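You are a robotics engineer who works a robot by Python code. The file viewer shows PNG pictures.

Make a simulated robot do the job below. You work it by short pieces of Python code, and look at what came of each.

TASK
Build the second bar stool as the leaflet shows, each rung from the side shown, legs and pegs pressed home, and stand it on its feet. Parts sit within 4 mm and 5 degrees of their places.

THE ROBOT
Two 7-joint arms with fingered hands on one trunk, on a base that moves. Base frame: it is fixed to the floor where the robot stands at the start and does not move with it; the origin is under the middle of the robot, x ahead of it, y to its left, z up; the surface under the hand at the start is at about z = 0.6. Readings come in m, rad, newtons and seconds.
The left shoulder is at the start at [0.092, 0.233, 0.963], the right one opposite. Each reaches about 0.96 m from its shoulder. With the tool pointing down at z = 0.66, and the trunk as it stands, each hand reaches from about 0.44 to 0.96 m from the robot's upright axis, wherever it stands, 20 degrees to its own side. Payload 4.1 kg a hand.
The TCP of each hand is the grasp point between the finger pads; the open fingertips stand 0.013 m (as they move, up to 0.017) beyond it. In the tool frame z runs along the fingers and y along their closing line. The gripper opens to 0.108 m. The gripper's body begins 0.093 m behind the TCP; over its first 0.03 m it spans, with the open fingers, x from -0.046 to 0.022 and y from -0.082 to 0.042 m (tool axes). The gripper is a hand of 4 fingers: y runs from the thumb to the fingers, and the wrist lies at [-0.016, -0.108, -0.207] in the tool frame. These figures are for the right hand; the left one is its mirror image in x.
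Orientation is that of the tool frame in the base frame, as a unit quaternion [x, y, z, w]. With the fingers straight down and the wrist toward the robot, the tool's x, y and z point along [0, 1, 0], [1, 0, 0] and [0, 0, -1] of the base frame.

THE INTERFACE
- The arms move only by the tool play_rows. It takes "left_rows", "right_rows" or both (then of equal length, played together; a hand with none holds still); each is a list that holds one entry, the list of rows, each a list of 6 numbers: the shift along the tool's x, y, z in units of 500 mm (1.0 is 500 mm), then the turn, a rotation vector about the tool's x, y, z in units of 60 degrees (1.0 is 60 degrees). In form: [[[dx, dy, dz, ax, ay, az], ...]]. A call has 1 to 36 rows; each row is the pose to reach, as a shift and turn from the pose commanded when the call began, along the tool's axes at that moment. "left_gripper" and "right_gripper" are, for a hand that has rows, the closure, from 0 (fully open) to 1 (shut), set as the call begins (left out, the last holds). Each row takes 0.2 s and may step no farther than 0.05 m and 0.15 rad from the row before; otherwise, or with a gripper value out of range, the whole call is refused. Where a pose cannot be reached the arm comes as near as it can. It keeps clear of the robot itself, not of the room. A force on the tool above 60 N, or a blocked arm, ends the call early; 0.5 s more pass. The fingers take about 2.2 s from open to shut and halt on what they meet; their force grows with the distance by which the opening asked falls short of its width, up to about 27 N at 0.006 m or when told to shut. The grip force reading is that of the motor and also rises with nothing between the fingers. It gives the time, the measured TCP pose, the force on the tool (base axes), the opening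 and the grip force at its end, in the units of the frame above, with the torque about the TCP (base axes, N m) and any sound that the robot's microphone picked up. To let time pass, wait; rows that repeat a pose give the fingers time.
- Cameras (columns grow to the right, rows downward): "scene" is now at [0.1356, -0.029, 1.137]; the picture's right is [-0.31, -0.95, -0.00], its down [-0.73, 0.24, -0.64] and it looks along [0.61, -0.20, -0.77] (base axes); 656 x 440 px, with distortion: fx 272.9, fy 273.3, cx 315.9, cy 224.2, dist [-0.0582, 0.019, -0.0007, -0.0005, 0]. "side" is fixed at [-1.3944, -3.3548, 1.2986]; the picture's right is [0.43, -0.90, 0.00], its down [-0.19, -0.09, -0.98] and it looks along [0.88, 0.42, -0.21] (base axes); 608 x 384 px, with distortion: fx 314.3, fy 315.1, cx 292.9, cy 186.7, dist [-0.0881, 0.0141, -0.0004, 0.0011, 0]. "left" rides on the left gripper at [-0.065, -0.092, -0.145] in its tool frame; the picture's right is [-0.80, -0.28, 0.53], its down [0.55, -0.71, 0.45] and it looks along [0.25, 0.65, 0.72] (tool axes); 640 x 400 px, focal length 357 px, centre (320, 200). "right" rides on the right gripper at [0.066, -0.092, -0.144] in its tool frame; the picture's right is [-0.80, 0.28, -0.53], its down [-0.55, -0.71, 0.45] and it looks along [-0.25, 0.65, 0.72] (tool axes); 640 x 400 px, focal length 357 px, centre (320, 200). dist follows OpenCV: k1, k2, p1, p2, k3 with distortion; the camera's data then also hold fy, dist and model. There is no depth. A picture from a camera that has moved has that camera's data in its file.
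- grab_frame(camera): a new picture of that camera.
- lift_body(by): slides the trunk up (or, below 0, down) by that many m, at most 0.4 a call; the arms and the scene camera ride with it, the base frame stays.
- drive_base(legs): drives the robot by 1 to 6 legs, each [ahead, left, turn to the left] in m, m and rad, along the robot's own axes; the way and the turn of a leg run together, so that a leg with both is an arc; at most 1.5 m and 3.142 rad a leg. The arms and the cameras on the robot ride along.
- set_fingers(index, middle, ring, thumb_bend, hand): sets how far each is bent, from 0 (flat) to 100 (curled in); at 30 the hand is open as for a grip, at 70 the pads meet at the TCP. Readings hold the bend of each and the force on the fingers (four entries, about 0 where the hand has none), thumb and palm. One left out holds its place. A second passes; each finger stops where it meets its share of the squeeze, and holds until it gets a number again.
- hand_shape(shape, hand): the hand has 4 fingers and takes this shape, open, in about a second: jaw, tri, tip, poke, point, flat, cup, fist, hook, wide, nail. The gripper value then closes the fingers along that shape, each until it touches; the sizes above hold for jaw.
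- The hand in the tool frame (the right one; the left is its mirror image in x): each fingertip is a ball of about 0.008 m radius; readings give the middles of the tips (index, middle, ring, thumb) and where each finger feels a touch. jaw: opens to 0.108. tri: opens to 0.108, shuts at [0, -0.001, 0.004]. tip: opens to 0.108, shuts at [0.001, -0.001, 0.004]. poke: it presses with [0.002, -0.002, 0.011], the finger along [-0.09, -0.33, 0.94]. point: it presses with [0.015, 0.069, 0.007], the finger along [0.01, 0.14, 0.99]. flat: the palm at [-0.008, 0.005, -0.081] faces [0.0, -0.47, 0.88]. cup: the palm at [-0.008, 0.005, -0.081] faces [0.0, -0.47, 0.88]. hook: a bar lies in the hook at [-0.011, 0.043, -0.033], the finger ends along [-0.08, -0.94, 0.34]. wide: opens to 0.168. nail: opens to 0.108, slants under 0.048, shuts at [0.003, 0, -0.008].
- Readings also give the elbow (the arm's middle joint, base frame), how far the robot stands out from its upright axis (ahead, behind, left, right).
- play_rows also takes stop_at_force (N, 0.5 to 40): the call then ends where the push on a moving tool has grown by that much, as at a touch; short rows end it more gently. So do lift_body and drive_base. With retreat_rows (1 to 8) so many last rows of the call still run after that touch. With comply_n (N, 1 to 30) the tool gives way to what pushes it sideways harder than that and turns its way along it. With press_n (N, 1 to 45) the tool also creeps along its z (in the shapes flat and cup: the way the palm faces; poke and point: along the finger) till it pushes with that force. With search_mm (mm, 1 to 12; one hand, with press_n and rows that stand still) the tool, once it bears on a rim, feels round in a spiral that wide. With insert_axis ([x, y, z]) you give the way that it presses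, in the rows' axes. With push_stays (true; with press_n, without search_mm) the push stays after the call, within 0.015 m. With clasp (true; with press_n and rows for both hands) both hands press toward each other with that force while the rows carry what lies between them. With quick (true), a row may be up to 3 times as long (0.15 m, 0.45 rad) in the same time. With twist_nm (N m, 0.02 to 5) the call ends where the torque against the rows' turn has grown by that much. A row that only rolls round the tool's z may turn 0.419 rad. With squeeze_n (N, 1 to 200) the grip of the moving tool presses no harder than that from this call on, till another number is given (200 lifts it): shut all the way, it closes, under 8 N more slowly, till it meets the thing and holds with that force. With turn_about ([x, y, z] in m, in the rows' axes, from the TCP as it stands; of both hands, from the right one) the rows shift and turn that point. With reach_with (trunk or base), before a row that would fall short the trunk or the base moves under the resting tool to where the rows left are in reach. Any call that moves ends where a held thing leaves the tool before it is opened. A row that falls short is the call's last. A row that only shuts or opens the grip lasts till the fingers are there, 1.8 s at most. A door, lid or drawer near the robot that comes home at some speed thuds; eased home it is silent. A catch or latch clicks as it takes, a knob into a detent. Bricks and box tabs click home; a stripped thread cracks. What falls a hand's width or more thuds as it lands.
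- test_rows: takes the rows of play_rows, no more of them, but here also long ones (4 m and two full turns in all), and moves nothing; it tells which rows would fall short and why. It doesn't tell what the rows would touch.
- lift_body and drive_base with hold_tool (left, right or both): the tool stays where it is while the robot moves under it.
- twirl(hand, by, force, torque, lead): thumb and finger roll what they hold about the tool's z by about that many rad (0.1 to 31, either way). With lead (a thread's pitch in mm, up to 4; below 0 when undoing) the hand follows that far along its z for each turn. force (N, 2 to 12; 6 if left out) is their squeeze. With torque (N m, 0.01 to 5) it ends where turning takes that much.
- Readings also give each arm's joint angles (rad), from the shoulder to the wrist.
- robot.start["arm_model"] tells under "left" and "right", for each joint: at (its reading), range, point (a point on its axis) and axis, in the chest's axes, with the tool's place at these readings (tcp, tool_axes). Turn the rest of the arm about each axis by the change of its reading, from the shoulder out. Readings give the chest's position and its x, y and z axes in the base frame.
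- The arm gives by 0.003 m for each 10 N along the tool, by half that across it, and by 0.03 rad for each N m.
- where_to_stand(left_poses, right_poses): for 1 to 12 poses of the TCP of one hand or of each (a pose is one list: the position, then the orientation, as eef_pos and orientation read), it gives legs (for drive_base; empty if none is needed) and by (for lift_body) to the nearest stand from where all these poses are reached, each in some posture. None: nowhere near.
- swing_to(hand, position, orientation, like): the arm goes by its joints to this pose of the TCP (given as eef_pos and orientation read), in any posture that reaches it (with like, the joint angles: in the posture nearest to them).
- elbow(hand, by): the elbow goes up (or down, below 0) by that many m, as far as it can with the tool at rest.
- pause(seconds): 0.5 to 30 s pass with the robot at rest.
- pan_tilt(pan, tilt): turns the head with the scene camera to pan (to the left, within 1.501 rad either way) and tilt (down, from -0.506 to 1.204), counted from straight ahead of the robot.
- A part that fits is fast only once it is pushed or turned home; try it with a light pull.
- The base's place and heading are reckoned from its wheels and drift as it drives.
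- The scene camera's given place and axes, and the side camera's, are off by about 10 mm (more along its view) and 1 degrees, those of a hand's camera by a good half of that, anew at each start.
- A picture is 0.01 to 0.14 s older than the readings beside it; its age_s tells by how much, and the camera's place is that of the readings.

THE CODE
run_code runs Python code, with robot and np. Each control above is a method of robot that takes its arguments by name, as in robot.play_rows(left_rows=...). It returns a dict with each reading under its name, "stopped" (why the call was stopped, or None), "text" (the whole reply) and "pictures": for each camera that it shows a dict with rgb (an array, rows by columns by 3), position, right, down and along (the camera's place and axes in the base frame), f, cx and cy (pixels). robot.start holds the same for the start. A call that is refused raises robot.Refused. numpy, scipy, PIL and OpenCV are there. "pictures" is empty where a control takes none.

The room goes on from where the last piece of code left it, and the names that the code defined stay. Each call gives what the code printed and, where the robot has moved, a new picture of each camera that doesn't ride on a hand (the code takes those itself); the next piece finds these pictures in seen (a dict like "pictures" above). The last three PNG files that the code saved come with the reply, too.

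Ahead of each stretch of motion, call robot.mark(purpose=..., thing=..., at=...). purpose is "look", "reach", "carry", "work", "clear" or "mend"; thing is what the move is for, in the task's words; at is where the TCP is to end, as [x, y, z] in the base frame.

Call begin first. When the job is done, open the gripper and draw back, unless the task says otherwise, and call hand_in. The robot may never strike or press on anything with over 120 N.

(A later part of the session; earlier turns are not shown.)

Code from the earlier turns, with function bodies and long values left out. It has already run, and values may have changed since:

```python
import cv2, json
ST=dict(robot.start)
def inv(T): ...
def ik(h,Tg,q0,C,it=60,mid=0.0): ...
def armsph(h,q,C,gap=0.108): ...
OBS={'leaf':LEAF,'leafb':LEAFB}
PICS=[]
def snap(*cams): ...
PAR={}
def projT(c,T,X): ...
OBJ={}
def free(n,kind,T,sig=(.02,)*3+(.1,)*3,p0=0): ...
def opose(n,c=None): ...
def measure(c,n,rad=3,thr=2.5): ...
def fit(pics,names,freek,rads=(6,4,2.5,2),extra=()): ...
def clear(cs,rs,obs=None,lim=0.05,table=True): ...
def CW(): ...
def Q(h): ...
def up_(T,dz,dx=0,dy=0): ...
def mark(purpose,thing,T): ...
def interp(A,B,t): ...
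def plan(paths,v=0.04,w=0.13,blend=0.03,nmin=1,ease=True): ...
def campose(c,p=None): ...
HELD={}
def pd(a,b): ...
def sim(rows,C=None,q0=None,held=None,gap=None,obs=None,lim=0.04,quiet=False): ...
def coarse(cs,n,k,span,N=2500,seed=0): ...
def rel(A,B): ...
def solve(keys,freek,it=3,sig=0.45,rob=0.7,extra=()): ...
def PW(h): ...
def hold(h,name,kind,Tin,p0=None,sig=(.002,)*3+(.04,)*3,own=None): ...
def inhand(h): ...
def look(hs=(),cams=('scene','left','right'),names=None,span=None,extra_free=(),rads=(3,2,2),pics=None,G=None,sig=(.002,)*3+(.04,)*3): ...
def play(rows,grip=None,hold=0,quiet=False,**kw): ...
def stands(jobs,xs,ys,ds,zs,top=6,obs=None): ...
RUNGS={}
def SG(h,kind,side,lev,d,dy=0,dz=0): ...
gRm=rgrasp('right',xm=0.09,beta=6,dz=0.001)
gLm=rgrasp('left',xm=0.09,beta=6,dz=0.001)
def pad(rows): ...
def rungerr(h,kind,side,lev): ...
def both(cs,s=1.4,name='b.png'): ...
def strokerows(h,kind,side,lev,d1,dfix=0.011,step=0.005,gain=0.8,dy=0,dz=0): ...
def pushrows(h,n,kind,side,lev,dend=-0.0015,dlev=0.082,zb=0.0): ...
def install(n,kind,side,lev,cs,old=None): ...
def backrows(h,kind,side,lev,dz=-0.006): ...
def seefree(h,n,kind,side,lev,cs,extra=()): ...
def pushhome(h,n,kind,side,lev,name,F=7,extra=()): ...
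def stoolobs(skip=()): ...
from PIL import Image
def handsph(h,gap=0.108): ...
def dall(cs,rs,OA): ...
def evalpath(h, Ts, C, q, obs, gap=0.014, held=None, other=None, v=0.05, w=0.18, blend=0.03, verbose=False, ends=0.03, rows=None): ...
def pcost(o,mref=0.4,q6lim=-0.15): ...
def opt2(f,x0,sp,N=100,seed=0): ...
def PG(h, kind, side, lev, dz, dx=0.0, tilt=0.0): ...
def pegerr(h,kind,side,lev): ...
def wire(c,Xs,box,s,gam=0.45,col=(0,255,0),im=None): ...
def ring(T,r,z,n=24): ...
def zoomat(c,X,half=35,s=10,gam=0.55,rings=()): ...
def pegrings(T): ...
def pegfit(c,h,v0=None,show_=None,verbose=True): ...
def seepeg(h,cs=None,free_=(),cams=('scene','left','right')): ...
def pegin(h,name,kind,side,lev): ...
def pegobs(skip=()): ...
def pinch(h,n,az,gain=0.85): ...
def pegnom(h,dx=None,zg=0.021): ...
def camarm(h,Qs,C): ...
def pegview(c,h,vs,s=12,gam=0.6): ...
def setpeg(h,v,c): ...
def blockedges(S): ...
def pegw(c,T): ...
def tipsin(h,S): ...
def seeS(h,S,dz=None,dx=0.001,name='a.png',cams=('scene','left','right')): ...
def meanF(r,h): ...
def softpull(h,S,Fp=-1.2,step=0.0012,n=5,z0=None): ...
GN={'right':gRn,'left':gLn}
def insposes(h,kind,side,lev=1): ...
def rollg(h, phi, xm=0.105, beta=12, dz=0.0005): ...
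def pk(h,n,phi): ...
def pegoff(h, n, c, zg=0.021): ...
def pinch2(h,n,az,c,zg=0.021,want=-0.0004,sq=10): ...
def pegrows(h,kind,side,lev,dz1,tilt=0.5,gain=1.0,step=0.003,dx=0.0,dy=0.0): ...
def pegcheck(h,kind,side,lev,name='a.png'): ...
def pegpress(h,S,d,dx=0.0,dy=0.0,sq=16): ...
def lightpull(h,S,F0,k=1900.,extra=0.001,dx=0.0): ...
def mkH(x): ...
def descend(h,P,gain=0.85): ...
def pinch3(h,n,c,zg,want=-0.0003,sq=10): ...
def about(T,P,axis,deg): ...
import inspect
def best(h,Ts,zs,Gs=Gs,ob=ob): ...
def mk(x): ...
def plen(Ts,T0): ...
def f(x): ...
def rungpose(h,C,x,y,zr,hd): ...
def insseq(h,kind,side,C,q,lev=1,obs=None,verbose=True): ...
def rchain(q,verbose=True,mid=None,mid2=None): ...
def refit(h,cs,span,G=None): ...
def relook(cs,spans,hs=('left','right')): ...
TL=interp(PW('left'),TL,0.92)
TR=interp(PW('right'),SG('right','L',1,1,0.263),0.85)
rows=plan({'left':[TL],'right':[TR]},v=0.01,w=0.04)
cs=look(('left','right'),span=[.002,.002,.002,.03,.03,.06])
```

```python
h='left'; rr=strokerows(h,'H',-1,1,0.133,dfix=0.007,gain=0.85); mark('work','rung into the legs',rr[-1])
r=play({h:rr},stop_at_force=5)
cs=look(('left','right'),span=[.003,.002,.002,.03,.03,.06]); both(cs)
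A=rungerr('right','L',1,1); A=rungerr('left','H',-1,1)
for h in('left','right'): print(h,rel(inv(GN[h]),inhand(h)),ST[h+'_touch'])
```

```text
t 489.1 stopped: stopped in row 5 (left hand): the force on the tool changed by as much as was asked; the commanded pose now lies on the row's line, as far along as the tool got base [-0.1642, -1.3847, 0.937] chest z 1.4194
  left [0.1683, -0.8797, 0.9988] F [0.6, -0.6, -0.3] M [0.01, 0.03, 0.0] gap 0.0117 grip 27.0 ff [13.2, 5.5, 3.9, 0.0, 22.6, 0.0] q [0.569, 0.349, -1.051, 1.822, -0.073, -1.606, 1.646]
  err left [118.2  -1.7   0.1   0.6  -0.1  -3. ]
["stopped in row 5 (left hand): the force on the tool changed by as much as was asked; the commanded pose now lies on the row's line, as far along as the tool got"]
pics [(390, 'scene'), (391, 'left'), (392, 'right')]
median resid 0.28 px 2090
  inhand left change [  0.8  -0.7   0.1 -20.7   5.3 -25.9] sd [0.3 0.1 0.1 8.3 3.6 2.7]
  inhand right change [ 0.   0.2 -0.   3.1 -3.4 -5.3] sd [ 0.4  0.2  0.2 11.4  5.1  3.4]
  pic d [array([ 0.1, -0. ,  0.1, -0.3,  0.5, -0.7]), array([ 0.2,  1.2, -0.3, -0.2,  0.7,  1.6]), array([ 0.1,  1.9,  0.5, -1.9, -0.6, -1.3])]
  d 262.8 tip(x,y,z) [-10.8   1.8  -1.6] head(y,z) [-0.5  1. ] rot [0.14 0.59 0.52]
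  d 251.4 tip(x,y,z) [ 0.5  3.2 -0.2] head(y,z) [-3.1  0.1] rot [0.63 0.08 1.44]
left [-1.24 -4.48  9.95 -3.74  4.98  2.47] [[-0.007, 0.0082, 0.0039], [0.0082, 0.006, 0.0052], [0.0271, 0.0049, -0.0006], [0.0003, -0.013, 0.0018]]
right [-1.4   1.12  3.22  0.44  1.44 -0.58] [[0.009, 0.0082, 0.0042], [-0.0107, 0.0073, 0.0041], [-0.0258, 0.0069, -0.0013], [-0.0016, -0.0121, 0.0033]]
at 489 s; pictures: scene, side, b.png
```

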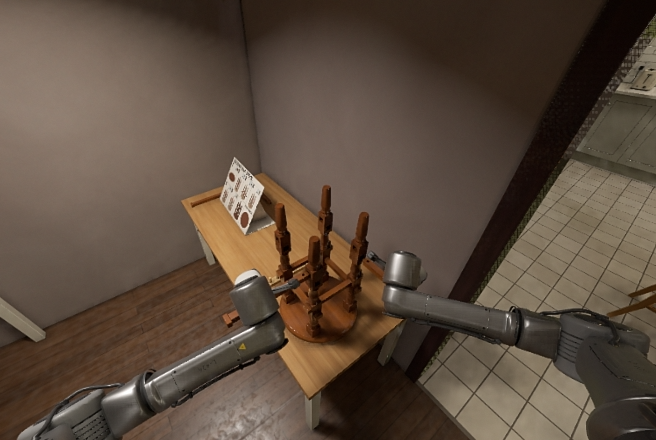

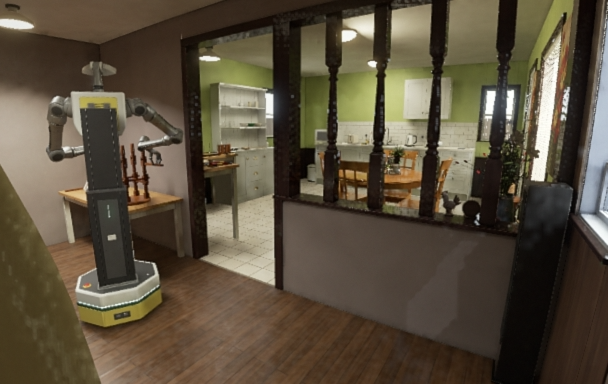

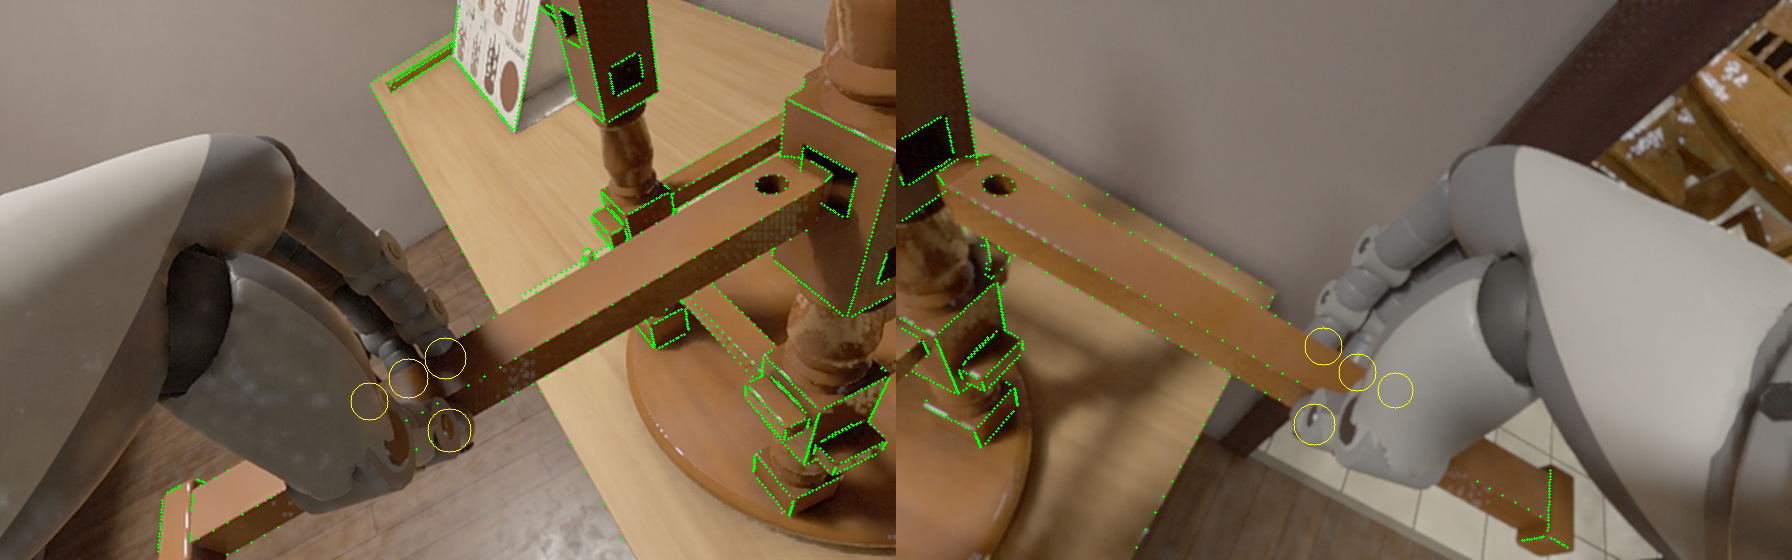

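```python
h='left'; rr=strokerows(h,'H',-1,1,0.133,dfix=0.001,gain=0.7); mark('work','rung into the legs',rr[-1])
r=play({h:rr},stop_at_force=6)
cs=look(('left','right'),span=[.003,.002,.002,.03,.03,.05]); both(cs)
A=rungerr('right','L',1,1); A=rungerr('left','H',-1,1)
for h in('left','right'): print(h,rel(inv(GN[h]),inhand(h)),ST[h+'_touch'])
```

```text
t 494.7 stopped: stopped in row 14 (left hand): the force on the tool changed by as much as was asked; the commanded pose now lies on the row's line, as far along as the tool got base [-0.1642, -1.3848, 0.937] chest z 1.4198
  left [0.2725, -0.8984, 0.9988] F [-0.2, 0.5, 0.6] M [-0.01, 0.01, 0.03] gap 0.0125 grip 26.8 ff [16.8, 5.2, 3.2, 0.0, 24.3, 0.0] q [0.721, 0.145, -1.072, 1.511, -0.033, -1.532, 1.67]
  err left [13.2 -0.2  0.4  0.1  3.4  3.6]
["stopped in row 14 (left hand): the force on the tool changed by as much as was asked; the commanded pose now lies on the row's line, as far along as the tool got"]
pics [(393, 'scene'), (394, 'left'), (395, 'right')]
median resid 0.28 px 1699
  inhand left change [  0.4  -1.    0.1 -29.7  -6.3 -16.1] sd [0.3 0.1 0.1 9.  3.2 2.5]
  inhand right change [-0.2 -0.   0.3  1.7 15.1  3.3] sd [ 0.4  0.2  0.4 11.2  5.1  3.3]
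  pic d [array([ 0.1,  0.3, -0.2, -0.1,  0.7, -0.5]), array([ 1.3,  1.3, -0.8,  1.4,  1.8,  1.2]), array([ 0.6,  1.7,  0.7, -2.6, -0.5, -1.1])]
  d 263.6 tip(x,y,z) [-11.6   1.3   0.8] head(y,z) [-0.1 -0.4] rot [ 0.3  -0.27  0.32]
  d 147.5 tip(x,y,z) [104.4   2.1   1.3] head(y,z) [-4.  -1.7] rot [ 1.67 -0.66  1.4 ]
left [-1.48 -7.44  8.84 -2.21  4.49  3.62] [[-0.0049, 0.0073, 0.0035], [0.0091, 0.0059, 0.0044], [0.0271, 0.0041, 0.0003], [0.0006, -0.0141, 0.0027]]
right [-1.51  1.44  1.4   0.59  0.58 -0.76] [[0.0082, 0.0075, 0.004], [-0.0107, 0.0069, 0.0038], [-0.0276, 0.006, -0.0002], [-0.0011, -0.0119, 0.0027]]
at 495 s; pictures: scene, side, b.png
```

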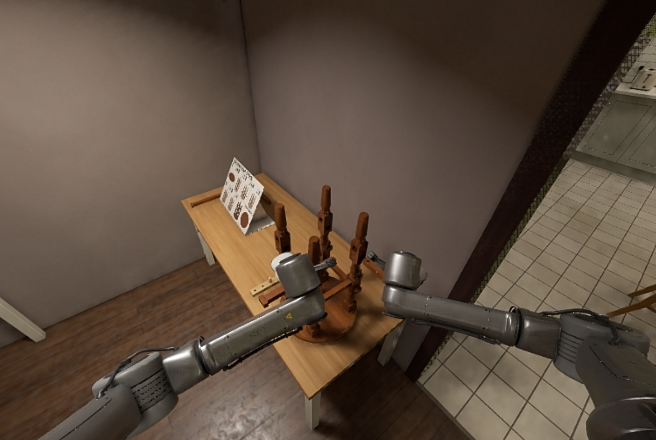

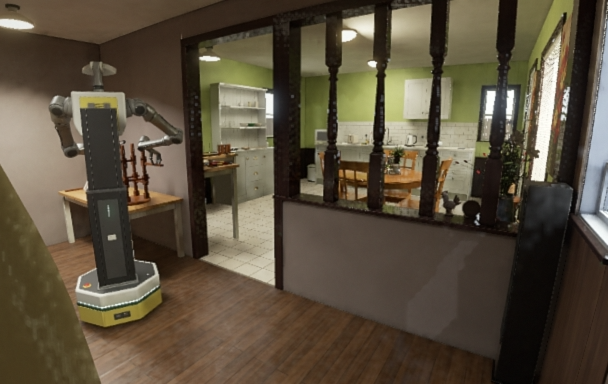

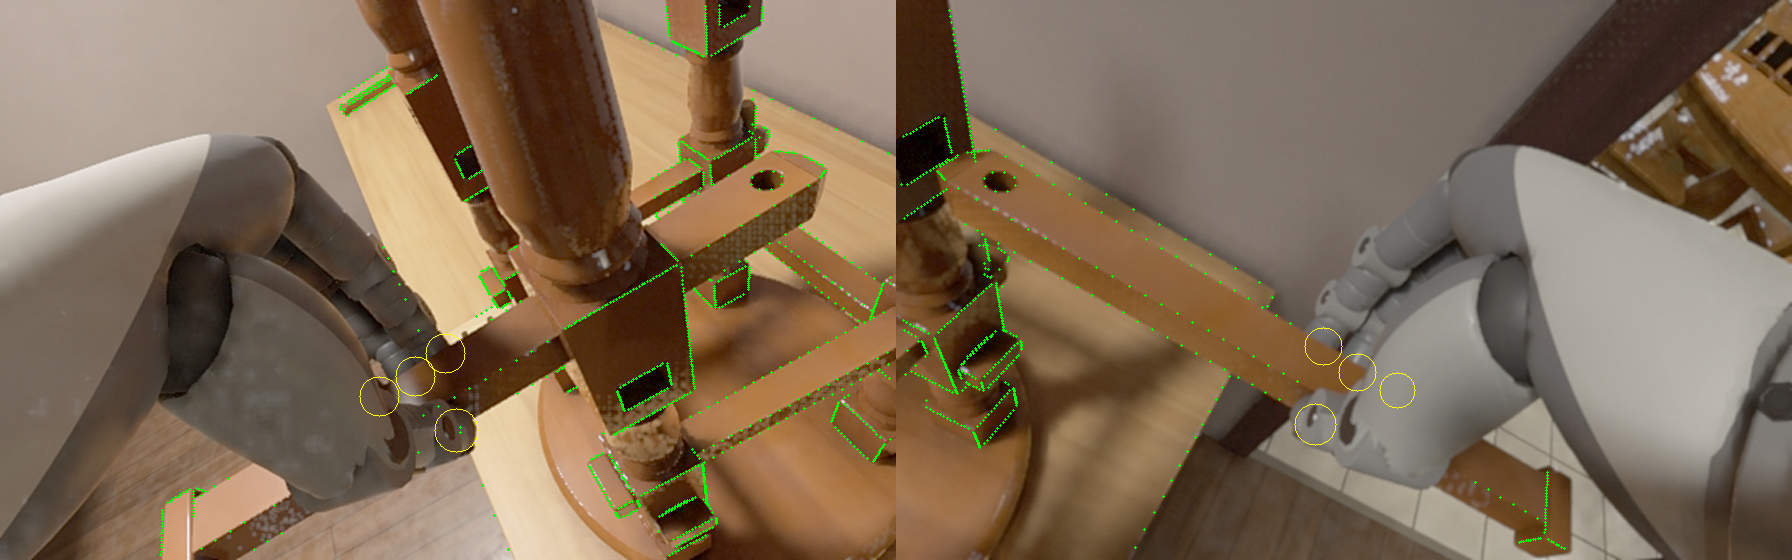

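```python
h='right'; rr=strokerows(h,'L',1,1,0.133,dfix=0.008,gain=0.85); mark('work','rung into the legs',rr[-1])
_=sim({h:rr},obs=pegobs(),held={})
r=play({h:rr},stop_at_force=5)
cs=look(('left','right'),span=[.003,.002,.002,.03,.03,.04]); both(cs)
A=rungerr('right','L',1,1); A=rungerr('left','H',-1,1)
```

```text
sim right 16 rows err 0.0002 margin 0.40 [ 0.73  0.68 -1.03  1.46  0.34 -1.54  2.03] elb [ 0.25 -1.7   1.21]
    {'l-r': (0.006, 14, 15), 'r:L+1-1': (0.012, 0, 15), 'r:L-1-1': (0.038, 14, 13)}
t 500.7 stopped: None base [-0.1642, -1.3847, 0.937] chest z 1.42
  right [0.5086, -1.0023, 0.9637] F [2.9, -3.6, -1.2] M [0.01, -0.07, -0.07] gap 0.0134 grip 26.9 ff [15.7, 7.5, 3.4, 0.1, 22.8, 0.0] q [0.714, 0.67, -1.009, 1.477, 0.323, -1.562, 2.03]
  err right [ 1.2  3.4 -0.1  3.4  4.3  8.1]
[]
pics [(396, 'scene'), (397, 'left'), (398, 'right')]
median resid 0.30 px 1855
  inhand left change [ -0.1   0.2   0.2   6.  -12.8   9.9] sd [0.3 0.1 0.1 8.6 3.3 2.5]
  inhand right change [ 0.8 -0.1 -0.2 -7.8 -4.6 23.2] sd [0.3 0.2 0.3 7.5 3.3 2.5]
  pic d [array([ 0.1,  0.1,  0.1, -0.2,  0.5, -1. ]), array([-0.5,  1.9, -0.2,  1.4,  0.2, -0.4]), array([ 0.7,  1.4,  1.1,  3.2, -0.3, -0.3])]
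  d 134.6 tip(x,y,z) [117.3  -3.4  -0.8] head(y,z) [3.9 0.5] rot [-0.47  0.3  -1.66]
  d 147.6 tip(x,y,z) [104.3   0.8   2.5] head(y,z) [-2.5 -3.3] rot [ 1.36 -1.29  0.78]
at 501 s; pictures: scene, side, b.png
```

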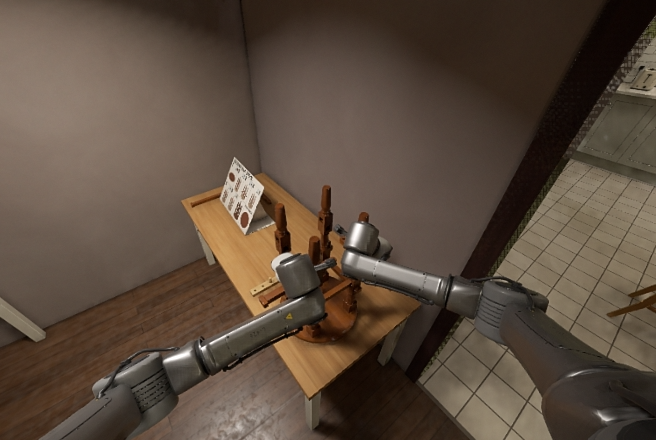

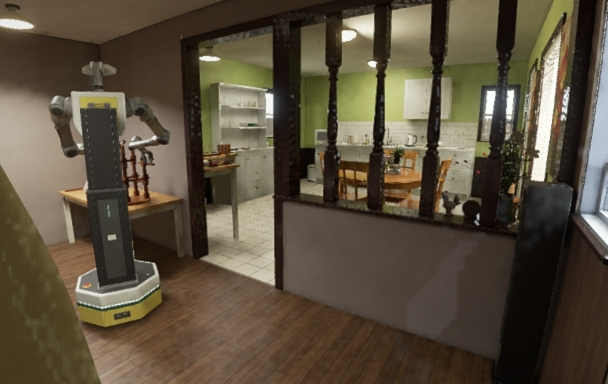

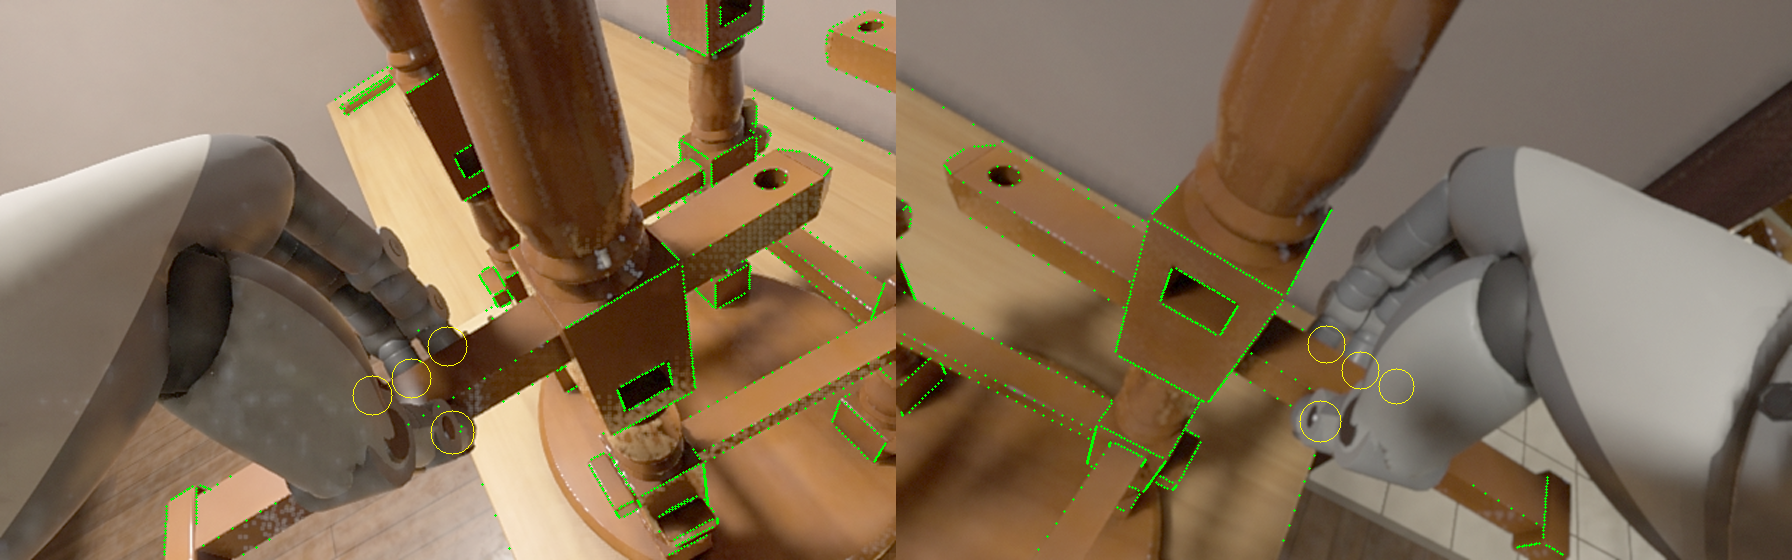

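```python
print(ST['left_force'] if 'left_force' in ST else [k for k in ST if 'left' in k])
def release_back2(J):
    rows={h:backrows(h,*J[h]) for h in J}; rows=pad(rows); ns={}
    q,w,e,m=sim(rows,obs=pegobs(),held={},gap={h:0.045 for h in J})
    assert min([v[0] for v in w.values()]+[1])>0.003,w
    for h in J:
        kind,side,lev=J[h]; n=kind+'%+d_%d'%(side,lev); Hw=PW(h)@inhand(h); OBJ[HELD[h]]['p1']=len(PICS); HELD.pop(h); free(n,'rung',Hw,sig=(.004,.002,.004,.03,.03,.03),p0=len(PICS)); ns[h]=n
    mark('work','rungs into the legs',rows['right'][-1]); r=play(rows,{h:0.58 for h in J}); return ns
J={'left':('H',-1,1),'right':('L',1,1)}
ns=release_back2(J)
cs=snap('scene','left','right')
for h in J: A=seefree(h,ns[h],*J[h],cs)
both(cs)
```

```text
['left_eef_pos', 'left_orientation', 'left_ft_force', 'left_moment', 'left_finger_gap', 'left_gripper_force', 'left_shape', 'left_bend', 'left_finger forces', 'left_fingertips', 'left_joint angles', 'left_elbow', 'trunk travel left (down, up)', 'the left forearm leant on something, up to 34 N', 'stopped (left hand)', "left joints allow a turn about the tool's z of", 'left_mean force', 'stopped in row 9 (left hand)', 'stopped in row 4 (left hand)', 'left hand out of reach, approached as far as the arm can', 'stopped in row 7 (left hand)', 'stopped in row 6 (left hand)', 'stopped in row 5 (left hand)', 'stopped in row 14 (left hand)', 'left_touch']
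  sim left 10 rows err 0.0001 margin 0.43 [ 0.44  0.4  -1.01  1.95 -0.08 -1.58  1.7 ] elb [-0.48 -1.42  1.1 ]
  sim right 10 rows err 0.0001 margin 0.45 [ 0.36  0.89 -0.95  1.94  0.11 -1.55  2.27] elb [ 0.27 -1.85  1.19]
    {'l:L-1-1': (0.026, 0, 2), 'r:L+1-1': (0.016, 0, 0), 'r:L-1-1': (0.036, 14, 2), 'l-r': (0.002, 14, 2)}
Traceback (most recent call last):
  File "code286", line 10, in <module>
    ns=release_back2(J)
  File "code286", line 5, in release_back2
    assert min([v[0] for v in w.values()]+[1])>0.003,w
           ^^^^^^^^^^^^^^^^^^^^^^^^^^^^^^^^^^^^^^^^^
AssertionError: {'l:L-1-1': (0.026, 0, 2), 'r:L+1-1': (0.016, 0, 0), 'r:L-1-1': (0.036, 14, 2), 'l-r': (0.002, 14, 2)}
at 501 s; pictures: none, as the robot has not moved
```

```python
def release_back2(J,delay={}):
    rows={h:[PW(h)]*delay.get(h,0)+backrows(h,*J[h]) for h in J}; rows=pad(rows); ns={}
    q,w,e,m=sim(rows,obs=pegobs(),held={},gap={h:0.045 for h in J})
    assert min([v[0] for v in w.values()]+[1])>0.003,w
    for h in J:
        kind,side,lev=J[h]; n=kind+'%+d_%d'%(side,lev); Hw=PW(h)@inhand(h); OBJ[HELD[h]]['p1']=len(PICS); HELD.pop(h); free(n,'rung',Hw,sig=(.004,.002,.004,.03,.03,.03),p0=len(PICS)); ns[h]=n
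    mark('work','rungs into the legs',rows['right'][-1]); r=play(rows,{h:0.58 for h in J}); return ns
ns=release_back2(J,{'left':2})
cs=snap('scene','left','right')
for h in J: A=seefree(h,ns[h],*J[h],cs)
both(cs)
```

```text
sim left 12 rows err 0.0001 margin 0.43 [ 0.44  0.4  -1.01  1.95 -0.08 -1.58  1.7 ] elb [-0.48 -1.42  1.1 ]
  sim right 12 rows err 0.0001 margin 0.45 [ 0.36  0.89 -0.95  1.94  0.11 -1.55  2.27] elb [ 0.27 -1.85  1.19]
    {'l:L-1-1': (0.026, 0, 4), 'r:L+1-1': (0.016, 0, 0), 'r:L-1-1': (0.036, 14, 2), 'l-r': (0.002, 14, 2)}
Traceback (most recent call last):
  File "code287", line 8, in <module>
    ns=release_back2(J,{'left':2})
  File "code287", line 4, in release_back2
    assert min([v[0] for v in w.values()]+[1])>0.003,w
           ^^^^^^^^^^^^^^^^^^^^^^^^^^^^^^^^^^^^^^^^^
AssertionError: {'l:L-1-1': (0.026, 0, 4), 'r:L+1-1': (0.016, 0, 0), 'r:L-1-1': (0.036, 14, 2), 'l-r': (0.002, 14, 2)}
at 501 s; pictures: none, as the robot has not moved
```

```python
ns=release_back2(J,{'right':3})
cs=snap('scene','left','right')
for h in J: A=seefree(h,ns[h],*J[h],cs)
both(cs)
```

```text
sim left 13 rows err 0.0001 margin 0.43 [ 0.44  0.4  -1.01  1.95 -0.08 -1.58  1.7 ] elb [-0.48 -1.42  1.1 ]
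  sim right 13 rows err 0.0001 margin 0.45 [ 0.36  0.89 -0.95  1.94  0.11 -1.55  2.27] elb [ 0.27 -1.85  1.19]
    {'l:L-1-1': (0.026, 0, 2), 'r:L+1-1': (0.016, 0, 0), 'r:L-1-1': (0.036, 14, 5), 'l-r': (0.002, 14, 2)}
Traceback (most recent call last):
  File "code288", line 1, in <module>
    ns=release_back2(J,{'right':3})
  File "code287", line 4, in release_back2
    assert min([v[0] for v in w.values()]+[1])>0.003,w
           ^^^^^^^^^^^^^^^^^^^^^^^^^^^^^^^^^^^^^^^^^
AssertionError: {'l:L-1-1': (0.026, 0, 2), 'r:L+1-1': (0.016, 0, 0), 'r:L-1-1': (0.036, 14, 5), 'l-r': (0.002, 14, 2)}
at 501 s; pictures: none, as the robot has not moved
```

```python
def lrgap(rows,gap=0.045):
    q={h:Q(h) for h in('left','right')}; C=CW(); out=[]
    for i in range(-1,len(next(iter(rows.values())))):
        for h in rows:
            if i>=0: q[h]=ik(h,rows[h][i],q[h],C,25)[0]
        a=armsph('left',q['left'],C,gap); b=armsph('right',q['right'],C,gap); d=pd(a,b); k=np.unravel_index(d.argmin(),d.shape); out.append((round(float(d.min()),4),int(k[0]),int(k[1])))
    return out
for dl in({},{'right':3},{'left':2}):
    rows=pad({h:[PW(h)]*dl.get(h,0)+backrows(h,*J[h]) for h in J}); print(lrgap(rows)[:8])
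a=armsph('left',Q('left'),CW()); b=armsph('right',Q('right'),CW()); print(a[0][14],a[1][14]); print(ST['left_ft_force'],ST['right_ft_force'])
```

```text
[(0.0013, 14, 31), (0.0025, 14, 31), (0.0025, 14, 31), (0.002, 14, 31), (0.0221, 14, 31), (0.0673, 14, 31), (0.1156, 14, 31), (0.165, 14, 31)]
[(0.0013, 14, 31), (0.0025, 14, 31), (0.0025, 14, 31), (0.0023, 14, 31), (0.0167, 14, 31), (0.0464, 14, 31), (0.0764, 14, 31), (0.1109, 14, 31)]
[(0.0013, 14, 31), (0.0025, 14, 31), (0.0025, 14, 31), (0.0023, 14, 31), (0.0089, 14, 31), (0.0301, 14, 31), (0.0683, 14, 31), (0.1179, 14, 31)]
[ 0.0837 -1.3746  1.1553] 0.028
[0.0, 0.8, 0.4] [2.9, -3.6, -1.2]
at 501 s; pictures: none, as the robot has not moved
```

```python
def release_back2(J,delay={},lim=0.003):
    rows={h:[PW(h)]*delay.get(h,0)+backrows(h,*J[h]) for h in J}; rows=pad(rows); ns={}
    q,w,e,m=sim(rows,obs=pegobs(),held={},gap={h:0.045 for h in J})
    assert min([v[0] for v in w.values()]+[1])>lim,w
    for h in J:
        kind,side,lev=J[h]; n=kind+'%+d_%d'%(side,lev); Hw=PW(h)@inhand(h); OBJ[HELD[h]]['p1']=len(PICS); HELD.pop(h); free(n,'rung',Hw,sig=(.004,.002,.004,.03,.03,.03),p0=len(PICS)); ns[h]=n
    mark('work','rungs into the legs',rows['right'][-1]); r=play(rows,{h:0.58 for h in J}); return ns
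ns=release_back2(J,lim=0.001)
cs=snap('scene','left','right')
for h in J: A=seefree(h,ns[h],*J[h],cs)
both(cs)
```

```text
sim left 10 rows err 0.0001 margin 0.43 [ 0.44  0.4  -1.01  1.95 -0.08 -1.58  1.7 ] elb [-0.48 -1.42  1.1 ]
  sim right 10 rows err 0.0001 margin 0.45 [ 0.36  0.89 -0.95  1.94  0.11 -1.55  2.27] elb [ 0.27 -1.85  1.19]
    {'l:L-1-1': (0.026, 0, 2), 'r:L+1-1': (0.016, 0, 0), 'r:L-1-1': (0.036, 14, 2), 'l-r': (0.002, 14, 2)}
t 505.2 stopped: None base [-0.1642, -1.3847, 0.937] chest z 1.4213
  left [0.1297, -0.9008, 0.9906] F [-0.4, -0.7, -0.2] M [0.0, 0.03, -0.02] gap 0.0458 grip 0.0 ff [0.0, 0.0, 0.0, 0.1, 0.0, 0.0] q [0.44, 0.396, -1.011, 1.951, -0.084, -1.587, 1.698]
  right [0.4597, -1.1281, 0.9529] F [0.8, -0.3, 0.0] M [0.0, -0.03, 0.02] gap 0.047 grip 0.1 ff [0.0, 0.0, 0.1, 0.0, 0.0, 0.0] q [0.358, 0.892, -0.944, 1.936, 0.115, -1.539, 2.253]
  err left [ 1.1 -0.7 -1.2  0.6  0.9 -3.8]
  err right [-2.  -2.9  0.4  1.5 -0.7 -7.3]
[]
pics [(399, 'scene'), (400, 'left'), (401, 'right')]
median resid 0.28 px 2014
  d 146.7 tip(x,y,z) [105.1   2.5   2.6] head(y,z) [-2.7 -6.3] rot [ 0.68 -2.02  1.2 ]
  finger (np.float64(0.1549), array([ 0.0033, -0.0062]))
median resid 0.26 px 2036
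  d 134.0 tip(x,y,z) [117.8  -3.8   2.3] head(y,z) [ 2.6 -4.8] rot [-0.63 -1.62 -1.47]
  finger (np.float64(0.1383), array([-0.005, -0.006]))
at 505 s; pictures: scene, side, b.png
```

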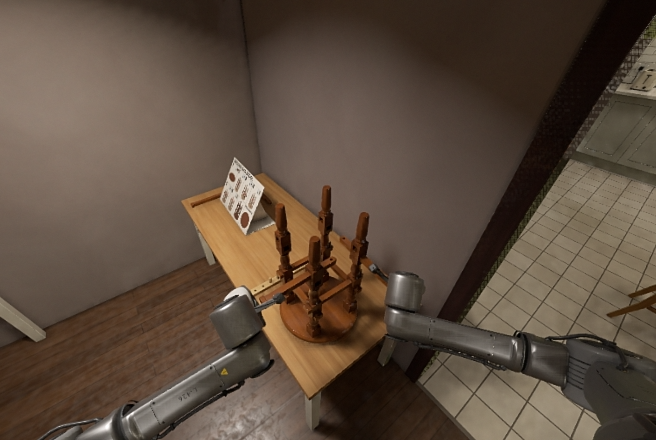

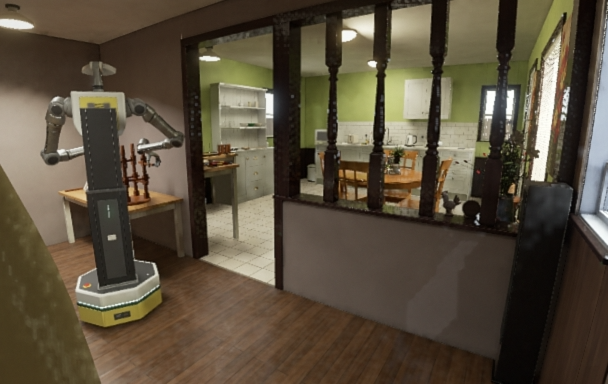

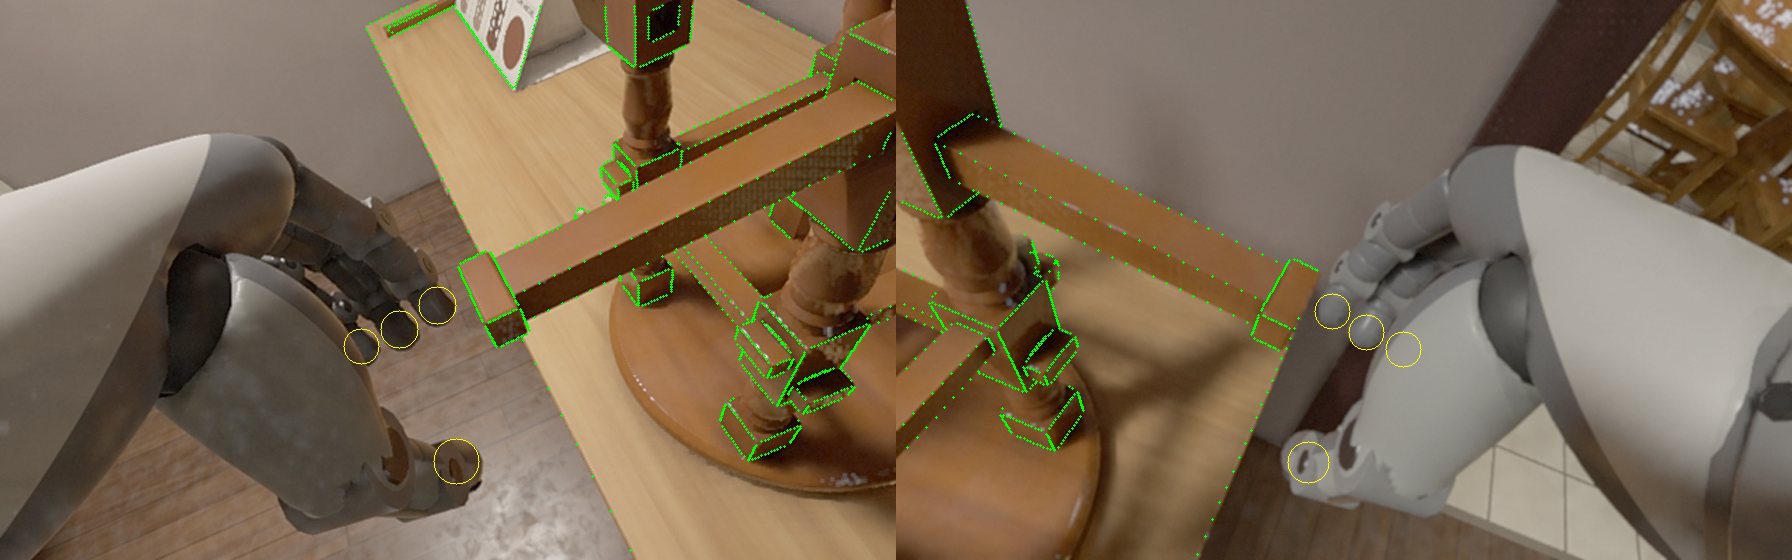

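```python
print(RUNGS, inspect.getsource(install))
h='right'; rr=pushrows(h,ns[h],*J[h]); q,w,e,m=sim({h:rr},obs=pegobs(),held={},gap={h:0.045}); assert min(v[0] for v in w.values())>0.003
cs=pushhome(h,ns[h],*J[h],'L+1')
```

```text
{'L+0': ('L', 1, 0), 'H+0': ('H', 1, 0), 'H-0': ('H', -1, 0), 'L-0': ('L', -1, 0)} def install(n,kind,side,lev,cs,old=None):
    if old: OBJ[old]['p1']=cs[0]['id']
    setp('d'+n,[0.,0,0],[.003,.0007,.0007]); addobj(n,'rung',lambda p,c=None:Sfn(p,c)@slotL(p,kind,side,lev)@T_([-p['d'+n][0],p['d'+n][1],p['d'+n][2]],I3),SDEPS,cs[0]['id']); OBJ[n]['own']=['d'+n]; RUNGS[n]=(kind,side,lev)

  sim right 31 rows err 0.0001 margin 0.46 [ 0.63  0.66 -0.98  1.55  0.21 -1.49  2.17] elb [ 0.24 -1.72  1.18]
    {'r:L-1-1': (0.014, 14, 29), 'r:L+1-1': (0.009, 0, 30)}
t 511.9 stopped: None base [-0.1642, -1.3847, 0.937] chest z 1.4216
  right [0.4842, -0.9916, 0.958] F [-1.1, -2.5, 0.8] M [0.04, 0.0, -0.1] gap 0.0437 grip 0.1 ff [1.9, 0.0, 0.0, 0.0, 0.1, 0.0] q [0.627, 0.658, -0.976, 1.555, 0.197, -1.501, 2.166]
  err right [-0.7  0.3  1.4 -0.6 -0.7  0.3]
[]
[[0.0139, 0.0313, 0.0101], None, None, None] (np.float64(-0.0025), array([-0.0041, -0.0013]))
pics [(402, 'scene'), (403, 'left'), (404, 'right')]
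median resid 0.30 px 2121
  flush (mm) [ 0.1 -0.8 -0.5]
at 512 s; pictures: scene, side, b.png
```

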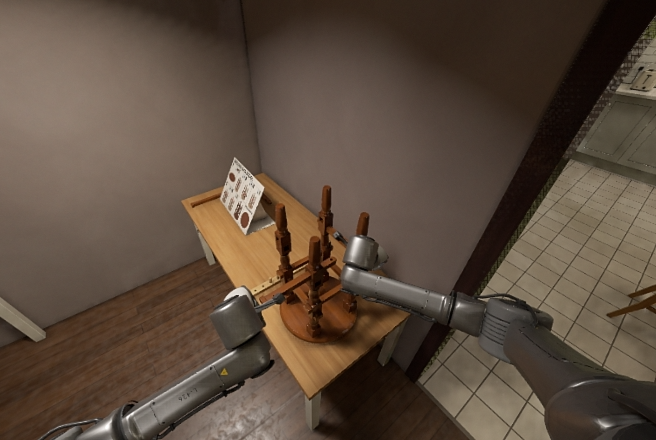

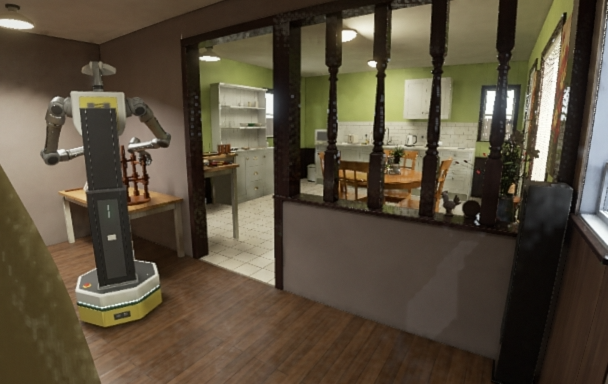

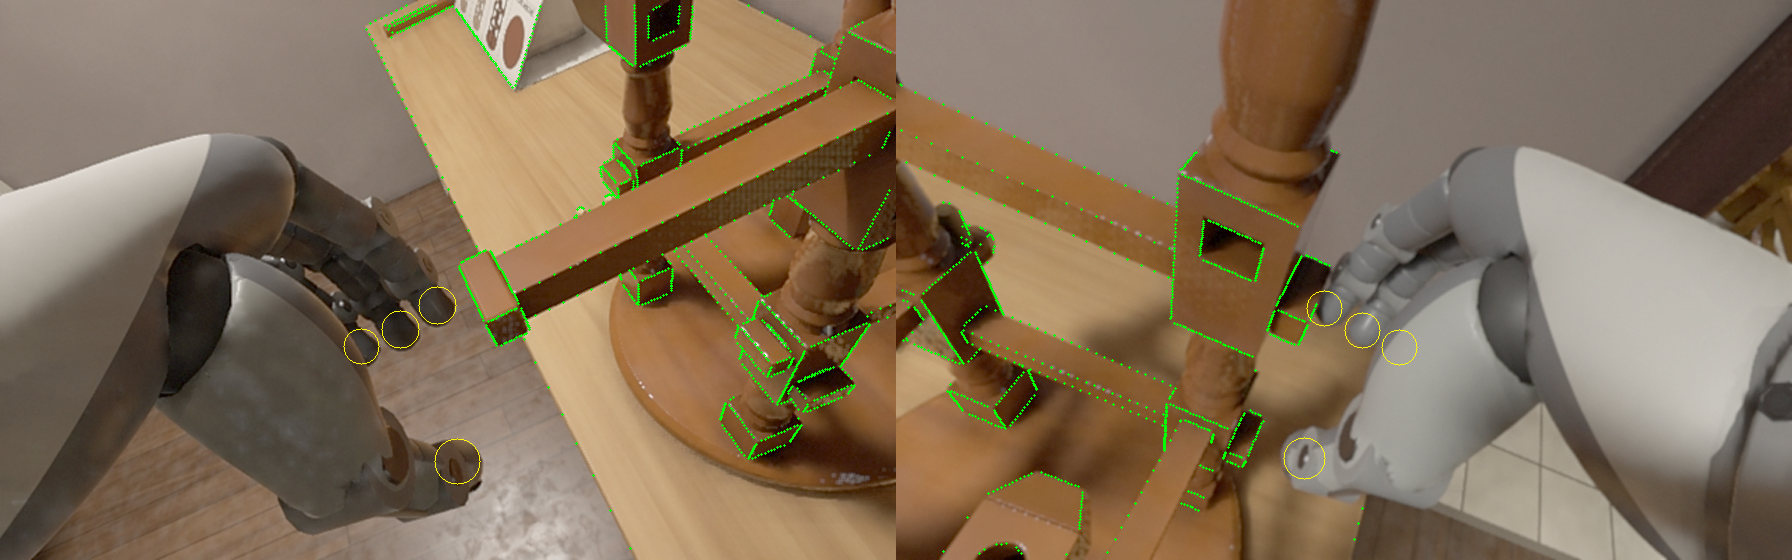

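```python
ob=stoolobs()
def handclear(h,T,gap,obs=None):
    c,r=handsph(h,gap); c=c@T[:3,:3].T+T[:3,3]; w=(T@np.array([-0.016*(1 if h=='right' else -1),-0.108,-0.207,1]))[:3]
    c=np.r_[c,[w]]; r=np.r_[r,0.05]; return clear(c,r,obs or ob,0.04)
print({k:(v[0][:3,3].round(3),v[1]) for k,v in OBS.items()})
for phi in(0,8,12,16,20):
    print('r4 right',phi,handclear('right',opose('r4')@rollg('right',phi,0.119,6),0.05))
for phi in(0,10,15,20,25,30):
    print('r8 left',phi,handclear('left',opose('r8')@rollg('left',phi,0.119,6),0.05))
for phi in(0,10,15,20,25,30):
    print('r8 right',phi,handclear('right',opose('r8')@rollg('right',phi,0.119,6),0.05))
for phi in(0,10):
    print('r4 left',phi,handclear('left',opose('r4')@rollg('left',phi,0.119,6),0.05))
print(rel(gRm,rollg('right',0,0.119,6)),rel(gLm,rollg('left',0,0.119,6)))
```

```text
{'leaf': (array([ 0.255, -0.359,  0.732]), array([0.212, 0.15 , 0.004])), 'leafb': (array([ 0.269, -0.361,  0.688]), array([0.135, 0.11 , 0.035])), 'leafc': (array([ 0.32, -0.36,  0.68]), array([0.045, 0.135, 0.08 ])), 'seat': (array([ 0.359, -1.173,  0.616]), array([0.155, 0.155, 0.016])), 'post': (array([ 0.62, -1.56,  1.  ]), array([0.04, 0.06, 1.  ]))}
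r4 right 0 {'lwall': (-0.005, 16), 'table': (0.029, 5), 'leaf': (0.014, 0)}
r4 right 8 {'lwall': (0.025, 16), 'table': (0.022, 5), 'leaf': (0.012, 0)}
r4 right 12 {'table': (0.019, 5), 'leaf': (0.012, 0)}
r4 right 16 {'table': (0.015, 5), 'leaf': (0.011, 0)}
r4 right 20 {'table': (0.012, 5), 'leaf': (0.011, 0)}
r8 left 0 {'table': (0.029, 5), 'leaf': (-0.043, 16), 'leafb': (-0.037, 13), 'leafc': (-0.034, 13)}
r8 left 10 {'table': (0.021, 5), 'leaf': (-0.019, 16), 'leafb': (-0.008, 13), 'leafc': (-0.009, 13)}
r8 left 15 {'table': (0.016, 5), 'leaf': (-0.004, 16), 'leafb': (0.007, 13), 'leafc': (0.006, 13)}
r8 left 20 {'table': (0.012, 5), 'leaf': (0.014, 16), 'leafb': (0.021, 13), 'leafc': (0.02, 13)}
r8 left 25 {'table': (0.007, 5), 'leaf': (0.034, 16), 'leafb': (0.036, 13), 'leafc': (0.032, 3)}
r8 left 30 {'table': (0.002, 5), 'leafc': (0.033, 3)}
r8 right 0 {'wall': (0.002, 16), 'table': (0.029, 5), 'leafc': (0.012, 6)}
r8 right 10 {'table': (0.021, 5), 'leafb': (0.039, 10), 'leafc': (-0.0, 6)}
r8 right 15 {'table': (0.016, 5), 'leafb': (0.034, 10), 'leafc': (-0.005, 6)}
r8 right 20 {'table': (0.012, 5), 'leafb': (0.029, 10), 'leafc': (-0.01, 6)}
r8 right 25 {'table': (0.007, 5), 'leafb': (0.025, 10), 'leafc': (-0.014, 6)}
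r8 right 30 {'table': (0.002, 5), 'leaf': (0.033, 16), 'leafb': (0.015, 13), 'leafc': (-0.019, 10)}
r4 left 0 {'table': (0.029, 5), 'leaf': (0.026, 3)}
r4 left 10 {'table': (0.021, 5), 'leaf': (0.028, 3)}
[28.79  0.    3.53  0.    0.    0.  ] [-28.79   0.     3.53   0.    -0.     0.  ]
at 512 s; pictures: none, as the robot has not moved
```

```python
print(rel(gRm,rollg('right',0,0.09,6)))
ob2=dict(stoolobs()); 
for phi in(4,8):
    T=opose('r8')@rollg('right',phi,0.095,6); print('r8 right roll',phi,handclear('right',T,0.045))
    G,QQ=stands([('right',[T,up_(T,0.06)])],[-0.2,-0.23],[-1.0,-0.9,-0.8,-0.7,-0.6,-0.5],[20,35,50,65,80],[0.92,1.02,1.12,1.22],top=5,obs=ob2); print(QQ[0].round(2))
T=opose('r4')@gLm; print('r4 left',handclear('left',T,0.05))
G,QQ=stands([('left',[T,up_(T,0.06)])],[-0.5,-0.4,-0.3,-0.2],[-0.8,-0.7,-0.6,-0.5],[0,20,35,50,65],[1.02,1.12,1.22,1.32],top=8,obs=ob2); print(QQ[0].round(2))
T=opose('r8')@rollg('left',20,0.095,6); print('r8 left',handclear('left',T,0.045))
G,QQ=stands([('left',[T,up_(T,0.06)])],[-0.3,-0.25,-0.2],[-0.8,-0.7,-0.6,-0.5,-0.42],[-75,-60,-45,-30,-15,0],[1.12,1.22,1.32],top=6,obs=ob2); print(QQ[0].round(2))
```

```text
[-0.05  0.    0.5   0.    0.    0.  ]
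r8 right roll 4 {'wall': (0.017, 16), 'table': (0.026, 5), 'leafc': (0.007, 6)}
[-0.2  -0.5  80.    1.02] [0.25 0.25]
[-0.2  -0.6  65.    1.02] [0.25 0.25]
[-0.2  -0.5  80.    1.12] [0.25 0.25]
[-0.2  -0.6  80.    1.12] [0.25 0.25]
[-0.2  -0.5  65.    1.12] [0.25 0.25]
[[-0.06  1.22 -0.03  1.63  1.79 -1.68 -1.64]
 [-0.09  1.3   0.08  1.7   1.88 -1.73 -1.56]]
r8 right roll 8 {'wall': (0.032, 16), 'table': (0.023, 5), 'leafc': (0.002, 6)}
[-0.2  -0.5  65.    1.12] [0.48 0.48]
[-0.2  -0.6  80.    1.12] [0.48 0.48]
[-0.2  -0.6  65.    1.12] [0.48 0.48]
[-0.23 -0.5  65.    1.12] [0.48 0.48]
[-0.23 -0.6  80.    1.12] [0.48 0.48]
[[ 0.56  1.06 -0.84  1.38  1.72 -1.43 -1.73]
 [ 0.56  1.15 -0.77  1.51  1.76 -1.5  -1.64]]
r4 left {'table': (0.029, 5)}
[-0.2  -0.8  65.    1.02] [0.72 0.75]
[-0.2  -0.7  50.    1.22] [0.77 0.67]
[-0.2  -0.7  20.    1.32] [0.85 0.76]
[-0.2  -0.7   0.    1.32] [0.84 0.83]
[-0.2  -0.7  35.    1.32] [0.69 0.79]
[-0.2  -0.6  20.    1.32] [0.74 0.65]
[-0.2  -0.6   0.    1.32] [0.7  0.69]
[-0.4  -0.8  35.    1.02] [0.72 0.74]
[[ 1.29  0.32 -1.64  1.22  0.73 -1.18  1.97]
 [ 1.37  0.39 -1.61  1.33  0.8  -1.26  1.96]]
r8 left {'table': (0.012, 5), 'leaf': (0.013, 16), 'leafb': (0.023, 14), 'leafc': (0.021, 13)}
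[ -0.2   -0.7  -45.     1.32] [0.2  0.41]
[ -0.25  -0.6  -75.     1.22] [0.2  0.41]
[ -0.25  -0.42 -75.     1.32] [0.2  0.41]
[ -0.25  -0.5  -75.     1.22] [0.2  0.41]
[ -0.2   -0.6  -75.     1.22] [0.2  0.41]
[ -0.2   -0.5  -75.     1.32] [0.2  0.41]
[[-0.22  0.98 -0.38  0.69  1.9  -0.48 -0.32]
 [-0.08  0.5   1.16  0.97  0.49 -1.2  -0.5 ]]
at 512 s; pictures: none, as the robot has not moved
```

```python
T8=opose('r8')@rollg('right',7,0.095,6); T4=opose('r4')@gLm
G,QQ=stands([('right',[T8,up_(T8,0.06),up_(T8,0.2)]),('left',[T4,up_(T4,0.06)])],[-0.2,-0.23],[-0.72,-0.66,-0.6,-0.54,-0.48],[40,48,56,64,72],[1.07,1.12,1.17,1.22],top=10,obs=ob2); print(QQ[0].round(2))
def boxw(T,hf):
    P=np.array([[a,b,c] for a in(-1,1) for b in(-1,1) for c in(-1,1)])*hf; P=P@T[:3,:3].T+T[:3,3]; E=[(i,j) for i in range(8) for j in range(i) if bin(i^j).count('1')==1]
    return np.vstack([P[i]+(P[j]-P[i])*np.linspace(0,1,40)[:,None] for i,j in E])
def over(c,items,s=1.4):
    I=cv2.resize(c['rgb'],None,fx=s,fy=s,interpolation=cv2.INTER_CUBIC).copy(); Tc=campose(c)
    for X,col in items:
        X=X[((X-Tc[:3,3])@Tc[:3,2])>0.03]
        if len(X)==0: continue
        for p in projT(c,Tc,X):
            if np.isfinite(p).all() and abs(p).max()<3000: cv2.circle(I,(int((p[0]+.5)*s),int((p[1]+.5)*s)),1,col,-1)
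    return I
it=[(boxw(*OBS['leaf']),(255,0,0)),(boxw(*OBS['leafc']),(0,0,255))]
Image.fromarray(np.hstack([over(PICS[371],it),over(PICS[385],it)])).save('a.png')
```

```text
[-0.2  -0.54 64.    1.22] [0.42 0.42 0.42 0.43 0.49]
[-0.2  -0.54 64.    1.17] [0.42 0.42 0.39 0.49 0.4 ]
[-0.2  -0.48 64.    1.22] [0.42 0.42 0.42 0.38 0.38]
[-0.2  -0.6  72.    1.17] [0.42 0.42 0.4  0.37 0.44]
[-0.2  -0.6  64.    1.17] [0.36 0.42 0.35 0.54 0.51]
[-0.2  -0.54 56.    1.17] [0.42 0.42 0.36 0.45 0.34]
[-0.23 -0.54 64.    1.17] [0.42 0.42 0.34 0.42 0.43]
[-0.23 -0.48 64.    1.17] [0.42 0.42 0.38 0.36 0.33]
[-0.2  -0.48 56.    1.22] [0.42 0.42 0.42 0.45 0.31]
[-0.23 -0.48 64.    1.22] [0.42 0.42 0.42 0.3  0.37]
[[ 0.71  0.72 -0.96  0.77  1.69 -1.4  -2.03]
 [ 0.68  0.88 -0.92  1.08  1.71 -1.44 -1.85]
 [ 0.76  1.13 -0.89  1.44  1.85 -1.53 -1.63]
 [ 0.9   0.03 -1.81  1.23  0.33 -1.38  2.38]
 [ 0.98  0.1  -1.76  1.44  0.39 -1.52  2.38]]
at 512 s; pictures: a.png
```

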